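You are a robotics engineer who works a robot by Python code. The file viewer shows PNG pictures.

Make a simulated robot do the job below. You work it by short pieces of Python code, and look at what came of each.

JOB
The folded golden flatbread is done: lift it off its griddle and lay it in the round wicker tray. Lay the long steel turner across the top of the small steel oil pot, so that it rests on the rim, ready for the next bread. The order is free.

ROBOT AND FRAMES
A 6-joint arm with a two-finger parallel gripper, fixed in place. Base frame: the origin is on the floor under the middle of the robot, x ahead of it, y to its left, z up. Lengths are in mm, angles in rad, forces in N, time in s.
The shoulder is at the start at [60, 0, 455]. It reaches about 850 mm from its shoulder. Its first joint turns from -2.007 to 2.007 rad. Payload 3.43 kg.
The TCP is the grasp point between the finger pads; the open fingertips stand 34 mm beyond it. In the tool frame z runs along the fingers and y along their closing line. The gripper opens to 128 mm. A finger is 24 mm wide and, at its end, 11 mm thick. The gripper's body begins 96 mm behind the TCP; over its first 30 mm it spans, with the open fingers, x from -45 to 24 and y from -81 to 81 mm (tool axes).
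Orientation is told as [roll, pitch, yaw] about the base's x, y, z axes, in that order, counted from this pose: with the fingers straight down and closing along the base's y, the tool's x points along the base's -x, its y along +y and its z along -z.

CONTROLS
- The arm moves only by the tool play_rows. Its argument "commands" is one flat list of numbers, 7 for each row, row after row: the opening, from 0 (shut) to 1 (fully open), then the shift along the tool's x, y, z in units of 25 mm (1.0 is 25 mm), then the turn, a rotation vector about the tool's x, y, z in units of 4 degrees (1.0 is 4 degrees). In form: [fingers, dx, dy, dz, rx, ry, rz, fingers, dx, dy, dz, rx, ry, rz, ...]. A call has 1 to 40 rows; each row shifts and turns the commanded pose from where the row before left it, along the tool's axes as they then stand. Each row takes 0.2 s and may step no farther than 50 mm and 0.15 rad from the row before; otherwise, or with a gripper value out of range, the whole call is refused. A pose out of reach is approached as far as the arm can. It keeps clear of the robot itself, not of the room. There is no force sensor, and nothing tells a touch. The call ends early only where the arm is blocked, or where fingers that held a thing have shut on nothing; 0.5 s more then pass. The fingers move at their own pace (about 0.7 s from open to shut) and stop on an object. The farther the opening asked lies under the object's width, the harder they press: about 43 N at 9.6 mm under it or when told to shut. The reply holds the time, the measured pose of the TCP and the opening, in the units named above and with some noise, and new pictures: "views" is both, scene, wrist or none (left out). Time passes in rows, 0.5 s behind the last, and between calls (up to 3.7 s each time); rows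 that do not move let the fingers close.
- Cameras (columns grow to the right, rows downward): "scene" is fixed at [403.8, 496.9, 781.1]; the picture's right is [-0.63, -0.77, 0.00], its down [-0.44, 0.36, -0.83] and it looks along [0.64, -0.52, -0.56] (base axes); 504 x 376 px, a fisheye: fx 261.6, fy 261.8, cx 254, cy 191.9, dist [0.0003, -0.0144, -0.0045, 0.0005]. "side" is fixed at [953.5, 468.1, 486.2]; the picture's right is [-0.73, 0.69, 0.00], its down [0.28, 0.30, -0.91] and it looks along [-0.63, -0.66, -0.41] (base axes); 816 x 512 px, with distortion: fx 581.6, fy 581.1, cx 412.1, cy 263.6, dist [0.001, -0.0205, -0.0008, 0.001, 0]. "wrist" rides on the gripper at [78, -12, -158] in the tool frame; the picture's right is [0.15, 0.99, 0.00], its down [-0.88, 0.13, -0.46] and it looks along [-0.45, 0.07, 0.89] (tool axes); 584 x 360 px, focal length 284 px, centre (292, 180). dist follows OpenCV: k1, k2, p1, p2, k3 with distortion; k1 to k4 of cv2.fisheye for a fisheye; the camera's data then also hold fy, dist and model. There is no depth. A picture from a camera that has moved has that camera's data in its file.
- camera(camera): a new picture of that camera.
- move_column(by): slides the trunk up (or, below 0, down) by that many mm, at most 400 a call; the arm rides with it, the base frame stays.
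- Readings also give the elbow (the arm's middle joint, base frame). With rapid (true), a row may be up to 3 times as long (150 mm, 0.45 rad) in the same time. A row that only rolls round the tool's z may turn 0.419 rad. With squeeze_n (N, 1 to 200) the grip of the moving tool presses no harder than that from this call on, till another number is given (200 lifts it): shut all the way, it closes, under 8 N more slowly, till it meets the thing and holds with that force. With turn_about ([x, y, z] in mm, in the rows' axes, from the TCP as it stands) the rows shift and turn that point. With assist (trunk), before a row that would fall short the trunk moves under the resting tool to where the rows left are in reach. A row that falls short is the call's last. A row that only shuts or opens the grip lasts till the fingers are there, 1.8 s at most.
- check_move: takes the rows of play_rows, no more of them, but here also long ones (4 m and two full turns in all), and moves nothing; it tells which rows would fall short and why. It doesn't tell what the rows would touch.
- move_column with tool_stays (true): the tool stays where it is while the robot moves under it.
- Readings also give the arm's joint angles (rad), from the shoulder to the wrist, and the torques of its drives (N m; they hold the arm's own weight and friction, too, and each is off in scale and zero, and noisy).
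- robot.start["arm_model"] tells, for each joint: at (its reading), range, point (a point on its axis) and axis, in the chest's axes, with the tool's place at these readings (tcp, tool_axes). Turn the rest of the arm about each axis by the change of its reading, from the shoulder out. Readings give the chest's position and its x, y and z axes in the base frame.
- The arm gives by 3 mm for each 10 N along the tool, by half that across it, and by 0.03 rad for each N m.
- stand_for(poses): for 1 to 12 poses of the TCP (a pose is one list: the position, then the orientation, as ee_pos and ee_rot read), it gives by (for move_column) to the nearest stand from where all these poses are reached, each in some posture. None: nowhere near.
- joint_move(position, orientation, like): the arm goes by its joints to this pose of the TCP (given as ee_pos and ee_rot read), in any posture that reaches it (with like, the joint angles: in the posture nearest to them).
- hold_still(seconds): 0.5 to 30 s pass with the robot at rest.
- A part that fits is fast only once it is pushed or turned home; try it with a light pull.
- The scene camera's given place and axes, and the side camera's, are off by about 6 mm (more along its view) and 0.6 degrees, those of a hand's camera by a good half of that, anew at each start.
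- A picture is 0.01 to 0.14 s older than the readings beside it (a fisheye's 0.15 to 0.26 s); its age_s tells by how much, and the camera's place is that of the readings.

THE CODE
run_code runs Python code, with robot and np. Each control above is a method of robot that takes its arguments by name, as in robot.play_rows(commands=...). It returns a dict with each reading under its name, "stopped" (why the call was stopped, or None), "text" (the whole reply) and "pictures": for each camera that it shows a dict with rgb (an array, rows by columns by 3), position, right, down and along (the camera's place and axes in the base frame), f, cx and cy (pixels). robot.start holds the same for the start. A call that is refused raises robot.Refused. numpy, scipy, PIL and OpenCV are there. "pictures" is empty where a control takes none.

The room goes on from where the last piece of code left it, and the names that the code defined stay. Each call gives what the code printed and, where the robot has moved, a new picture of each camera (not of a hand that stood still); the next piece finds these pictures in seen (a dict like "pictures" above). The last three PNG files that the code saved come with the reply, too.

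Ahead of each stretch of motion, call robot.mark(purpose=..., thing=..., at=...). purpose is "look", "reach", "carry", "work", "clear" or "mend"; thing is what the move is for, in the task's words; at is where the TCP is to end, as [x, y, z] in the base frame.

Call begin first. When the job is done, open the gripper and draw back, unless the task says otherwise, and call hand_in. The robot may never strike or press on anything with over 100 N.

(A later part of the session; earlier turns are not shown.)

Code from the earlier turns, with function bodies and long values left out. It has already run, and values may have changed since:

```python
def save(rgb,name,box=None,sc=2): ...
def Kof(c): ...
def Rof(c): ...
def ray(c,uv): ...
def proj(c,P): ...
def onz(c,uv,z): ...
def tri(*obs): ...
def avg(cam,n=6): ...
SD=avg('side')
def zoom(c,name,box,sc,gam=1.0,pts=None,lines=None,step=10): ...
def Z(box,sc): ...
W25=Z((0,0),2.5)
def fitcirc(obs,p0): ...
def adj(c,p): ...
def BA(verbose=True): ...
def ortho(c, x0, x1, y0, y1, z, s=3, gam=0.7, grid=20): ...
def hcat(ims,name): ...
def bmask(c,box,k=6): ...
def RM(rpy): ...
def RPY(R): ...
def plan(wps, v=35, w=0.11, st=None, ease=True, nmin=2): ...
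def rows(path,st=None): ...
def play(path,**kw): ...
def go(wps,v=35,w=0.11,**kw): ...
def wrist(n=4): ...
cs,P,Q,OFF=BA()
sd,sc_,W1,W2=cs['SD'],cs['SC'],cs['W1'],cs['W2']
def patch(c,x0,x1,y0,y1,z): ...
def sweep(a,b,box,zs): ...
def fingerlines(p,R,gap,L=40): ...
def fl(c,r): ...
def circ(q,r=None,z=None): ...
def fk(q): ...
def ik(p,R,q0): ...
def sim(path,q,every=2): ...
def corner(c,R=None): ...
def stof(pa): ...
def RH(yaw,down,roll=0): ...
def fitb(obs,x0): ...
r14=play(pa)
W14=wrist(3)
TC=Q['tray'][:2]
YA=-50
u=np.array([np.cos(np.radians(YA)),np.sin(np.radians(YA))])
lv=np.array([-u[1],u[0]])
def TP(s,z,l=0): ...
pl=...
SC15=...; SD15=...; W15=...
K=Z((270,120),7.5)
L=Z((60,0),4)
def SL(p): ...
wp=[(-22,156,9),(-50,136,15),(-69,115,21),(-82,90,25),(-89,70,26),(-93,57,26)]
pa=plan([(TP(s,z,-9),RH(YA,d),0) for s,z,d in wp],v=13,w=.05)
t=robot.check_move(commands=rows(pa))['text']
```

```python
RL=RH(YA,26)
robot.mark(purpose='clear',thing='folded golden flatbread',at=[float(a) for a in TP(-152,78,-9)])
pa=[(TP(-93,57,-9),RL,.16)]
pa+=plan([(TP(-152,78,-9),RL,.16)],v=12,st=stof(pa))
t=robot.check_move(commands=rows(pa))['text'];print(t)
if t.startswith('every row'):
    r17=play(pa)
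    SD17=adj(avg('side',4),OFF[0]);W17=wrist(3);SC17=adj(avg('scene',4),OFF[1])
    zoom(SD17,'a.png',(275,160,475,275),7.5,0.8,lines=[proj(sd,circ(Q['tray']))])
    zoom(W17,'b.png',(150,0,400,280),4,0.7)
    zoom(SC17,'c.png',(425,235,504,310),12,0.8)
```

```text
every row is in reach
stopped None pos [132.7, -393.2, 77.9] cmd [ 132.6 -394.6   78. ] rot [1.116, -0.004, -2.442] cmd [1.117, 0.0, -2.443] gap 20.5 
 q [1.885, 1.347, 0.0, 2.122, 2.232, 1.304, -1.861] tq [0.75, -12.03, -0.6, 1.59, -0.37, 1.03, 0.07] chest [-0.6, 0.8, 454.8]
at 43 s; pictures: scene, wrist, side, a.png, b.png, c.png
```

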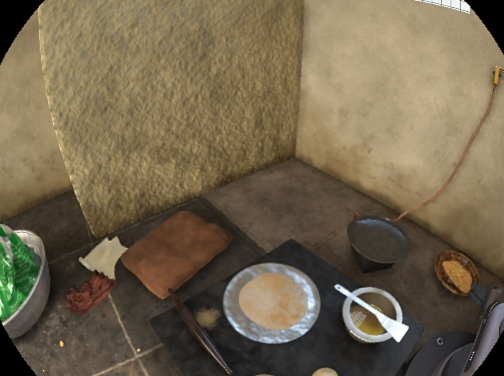

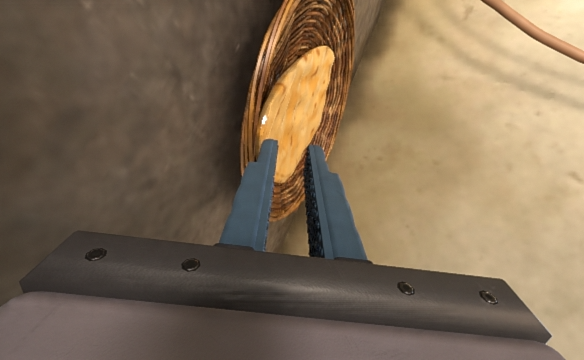

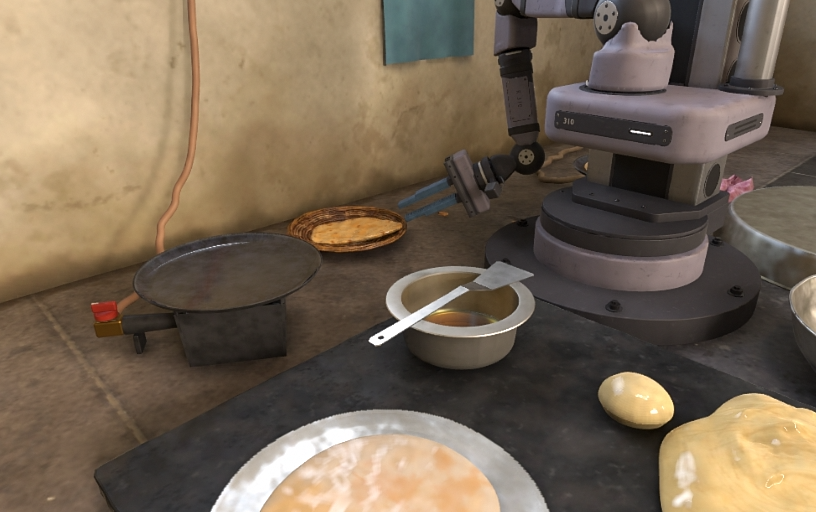

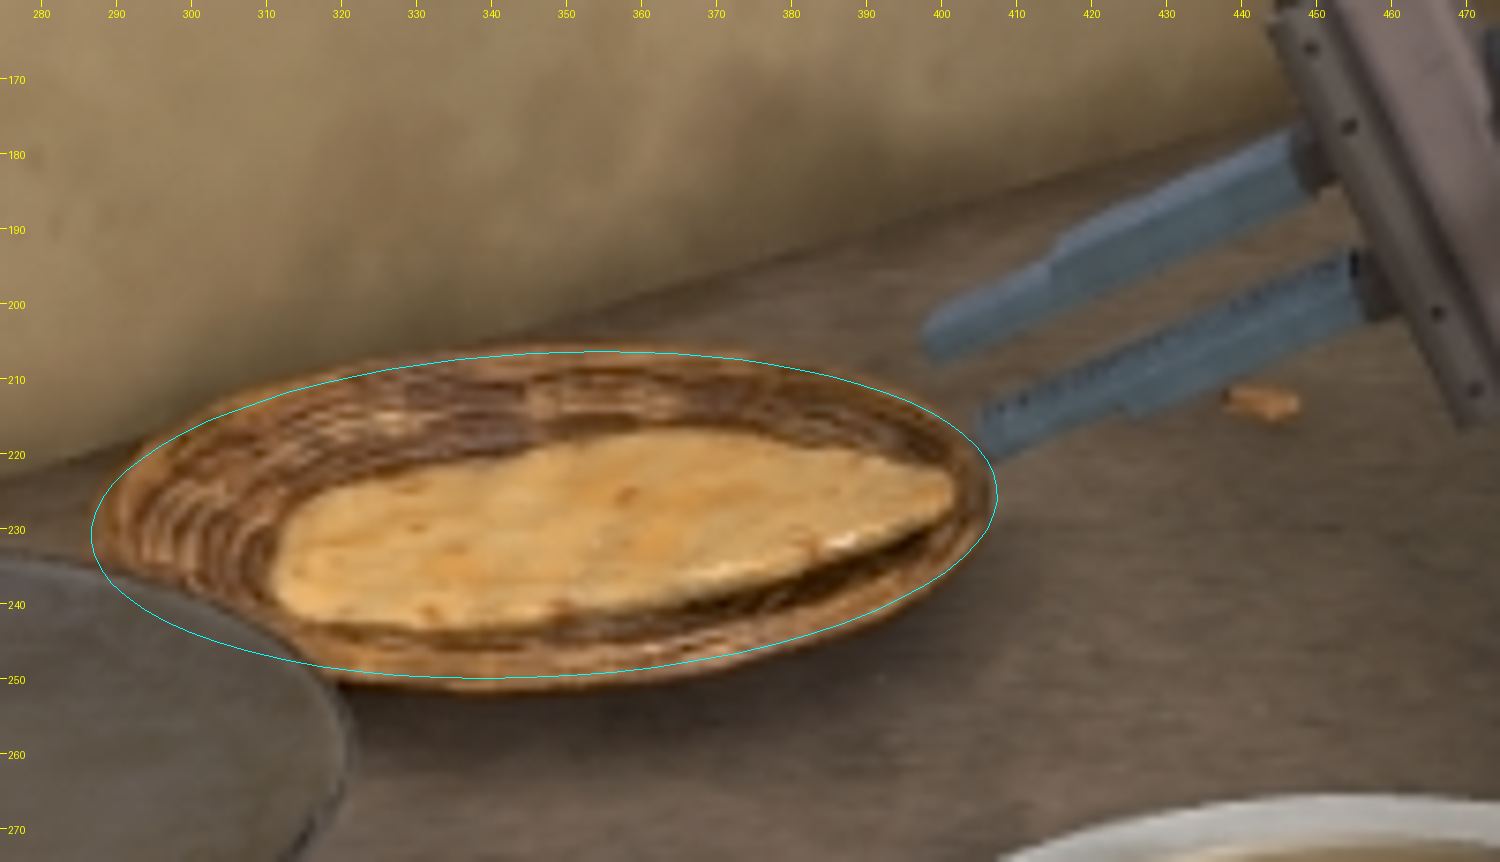

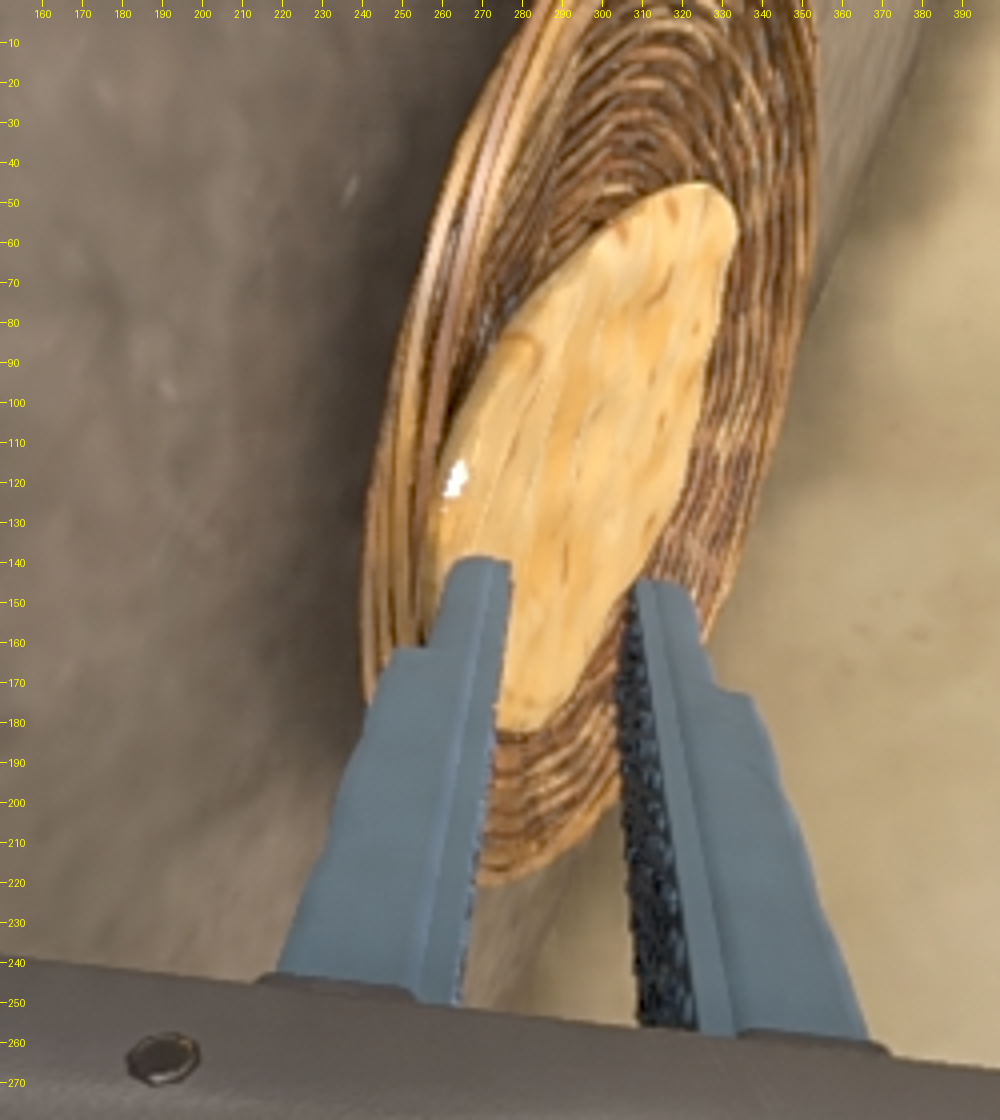

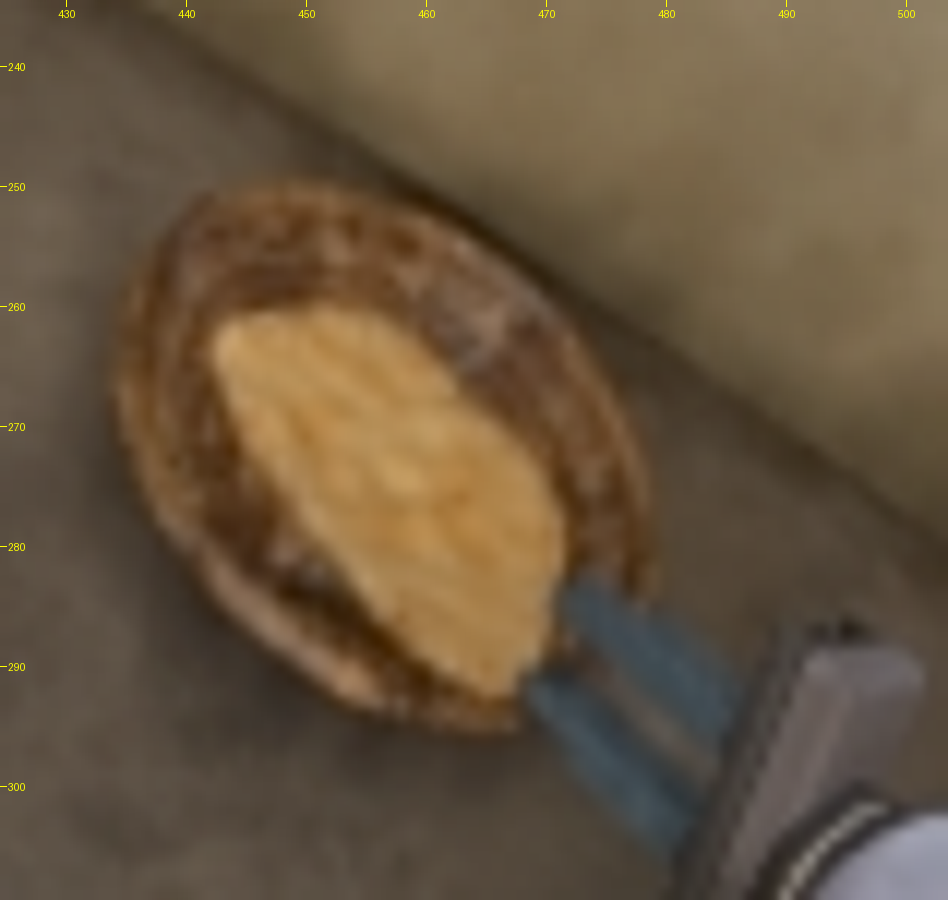

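```python
end=TP(-140,240,0)
robot.mark(purpose='clear',thing='folded golden flatbread',at=[float(a) for a in end])
pa=plan([(TP(-151,120,-7),RH(YA,31),.2),(end,RH(YA,48),1.0)],v=30)
sim(pa,np.array(r17['joint angles']),2)
t=robot.check_move(commands=rows(pa))['text'];print(t)
if t.startswith('every row'):
    r18=play(pa)
    SD18=adj(avg('side',4),OFF[0]);W18=wrist(3);SC18=adj(avg('scene',4),OFF[1])
    ortho(W18,85,390,-655,-355,20,2.7).save('a.png')
    d=np.abs(SD18['rgb'].astype(int)-SD['rgb']).clip(0,85)*3;save(d.astype(np.uint8),'b.png',None,1.5)
    zoom(SC18,'c.png',(300,200,504,376),6,0.8)
```

```text
0 [ 133.  -394.4   88.2] [1.87, 1.3, -0.0, 2.16, 2.24, 1.28, -1.85] dq 0.05 e 0.0 wrist [ -10.5 -223.4  202.9] r 224.0 elb [ -28.5 -281.1  501.9]
2 [ 135.7 -394.2  133.8] [1.82, 1.05, 0.0, 2.32, 2.29, 1.14, -1.77] dq 0.14 e 0.0 wrist [   0.3 -232.8  270.4] r 233.0 elb [  -7.9 -265.3  573.5]
4 [ 140.3 -395.2  184.5] [1.74, 0.74, -0.0, 2.43, 2.29, 0.89, -1.6] dq 0.15 e 0.0 wrist [  16.9 -248.2  346.2] r 249.0 elb [  21.3 -222.4  650.1]
6 [ 145.8 -397.4  229.9] [1.66, 0.49, 0.0, 2.45, 2.15, 0.62, -1.31] dq 0.15 e 0.0 wrist [  34.8 -265.2  412.2] r 267.0 elb [  43.8 -168.   701.2]
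7 [ 147.2 -398.   240. ] [1.65, 0.43, 0.0, 2.44, 2.09, 0.57, -1.22] dq 0.09 e 0.0 wrist [  39.2 -269.4  426.5] r 272.0 elb [  47.7 -155.6  709.4]
every row is in reach
stopped None pos [147.7, -398.3, 239.8] cmd [ 147.2 -398.   240. ] rot [0.734, 0.004, -2.439] cmd [0.733, 0.0, -2.443] gap 127.6 
 q [1.648, 0.436, 0.0, 2.44, 2.082, 0.571, -1.22] tq [-0.28, -9.6, -0.59, -2.3, 0.36, 0.6, 0.04] chest [-0.6, 0.8, 454.8]
at 45 s; pictures: scene, wrist, side, a.png, b.png, c.png
```

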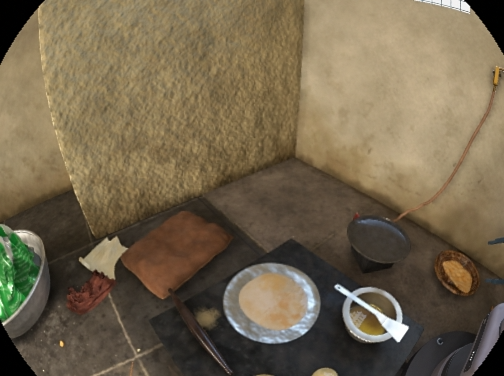

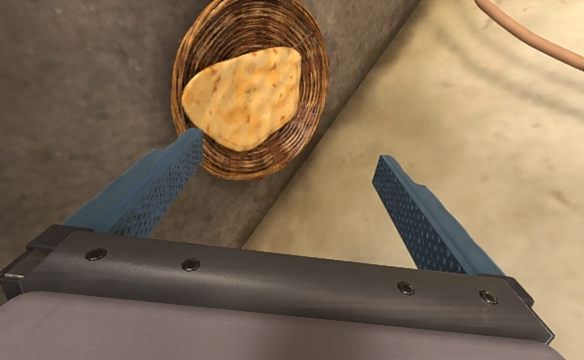

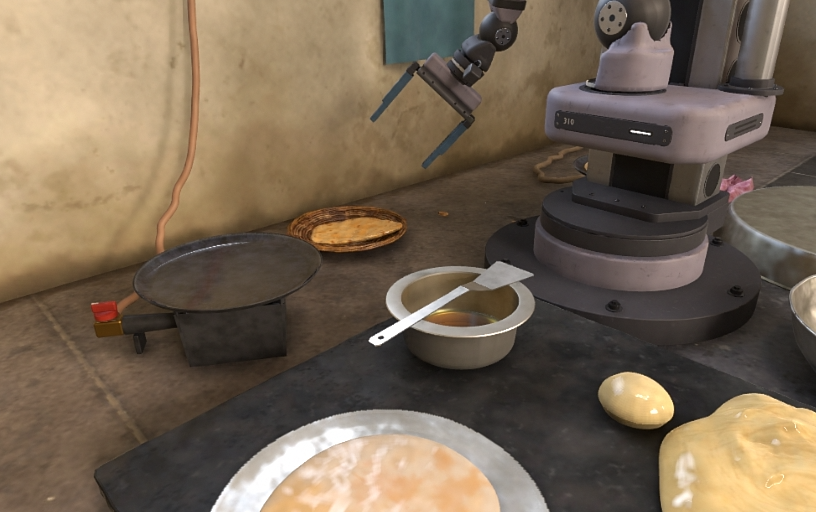

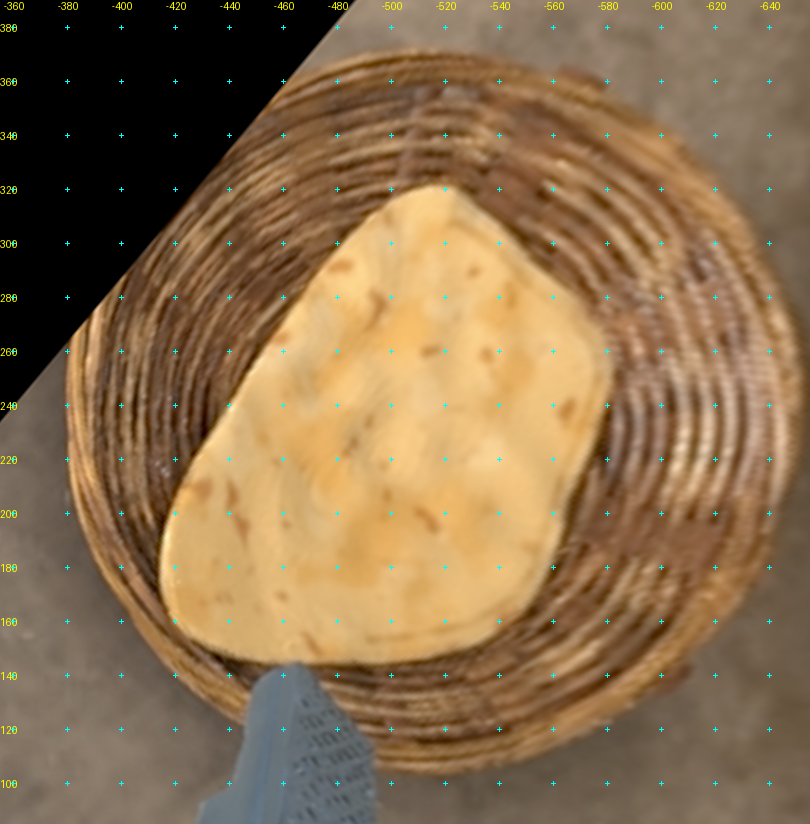

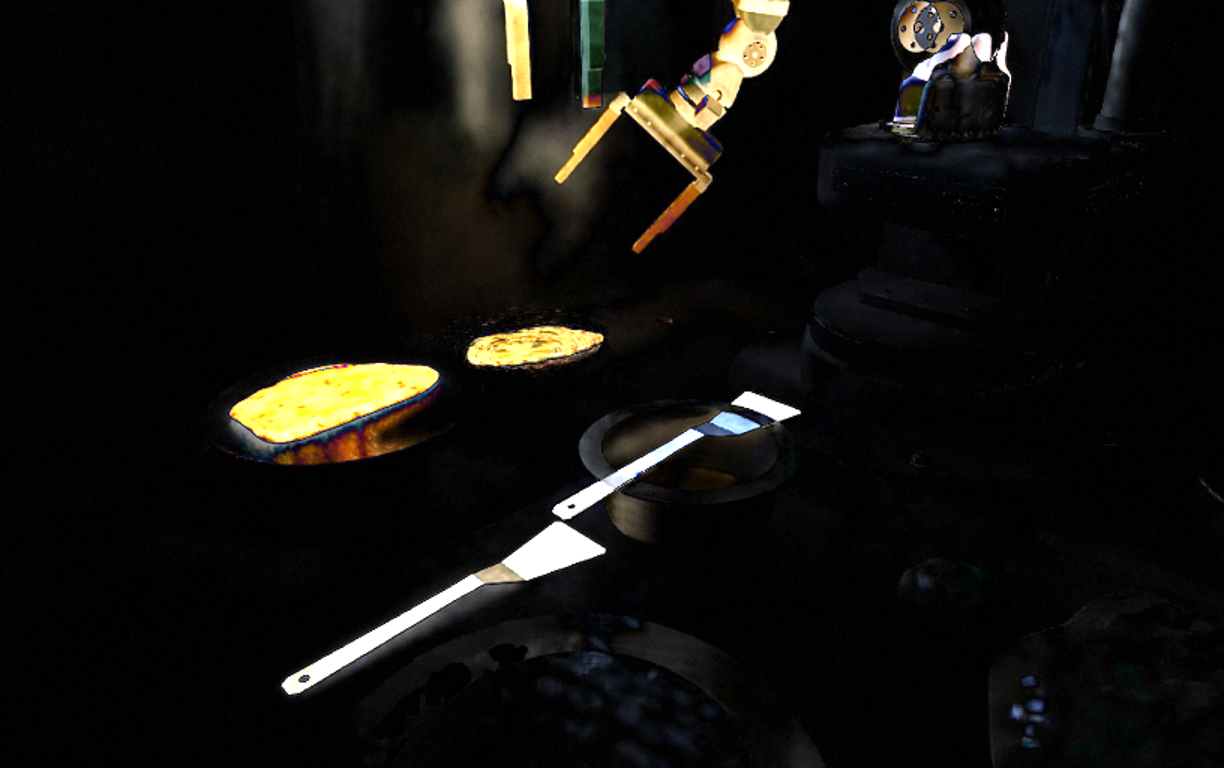

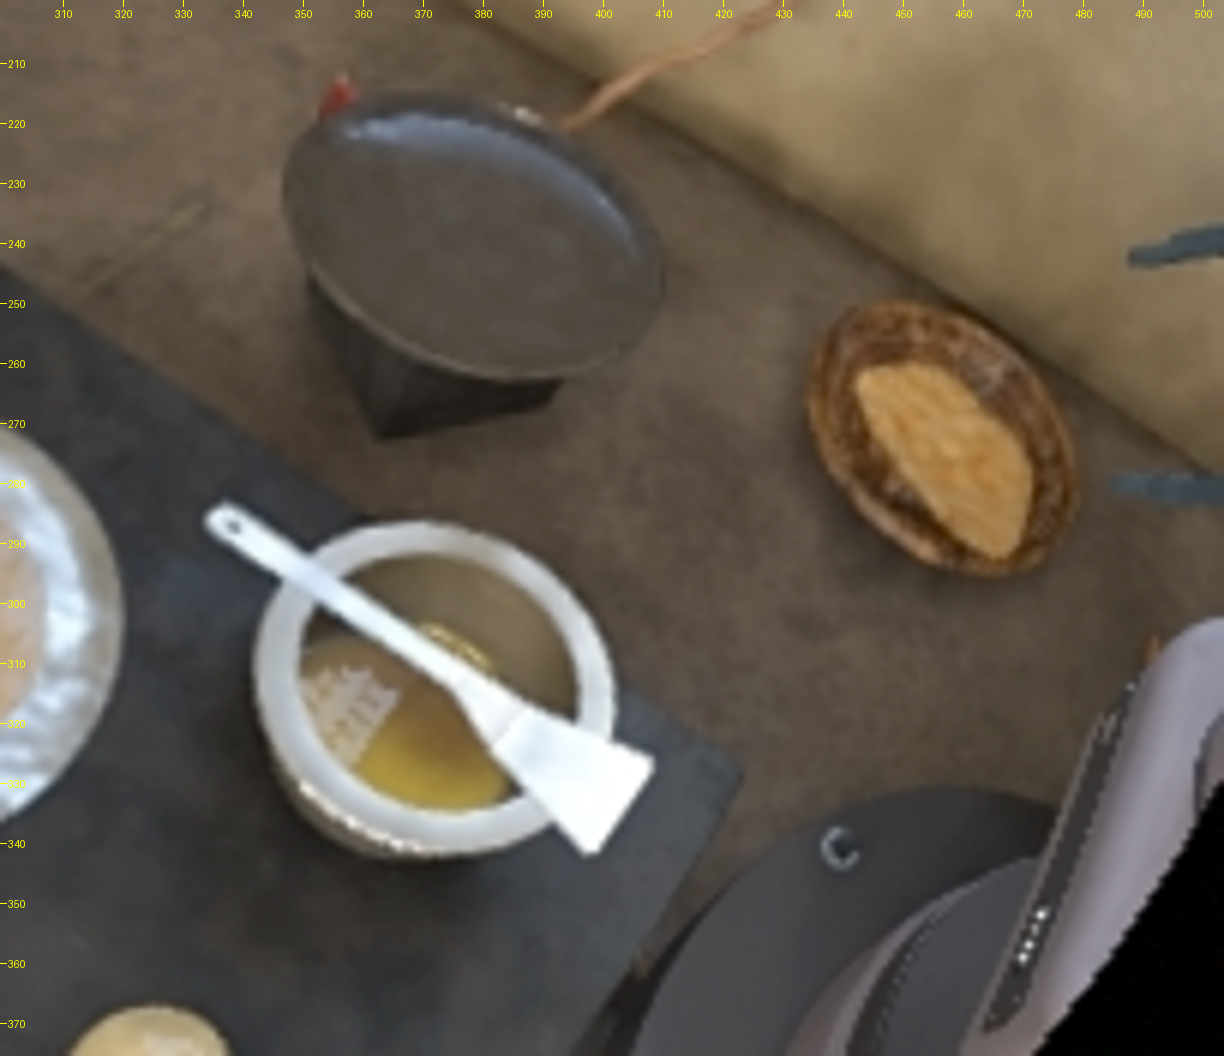

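Request:
hand_in()

```text
Handed in.
```

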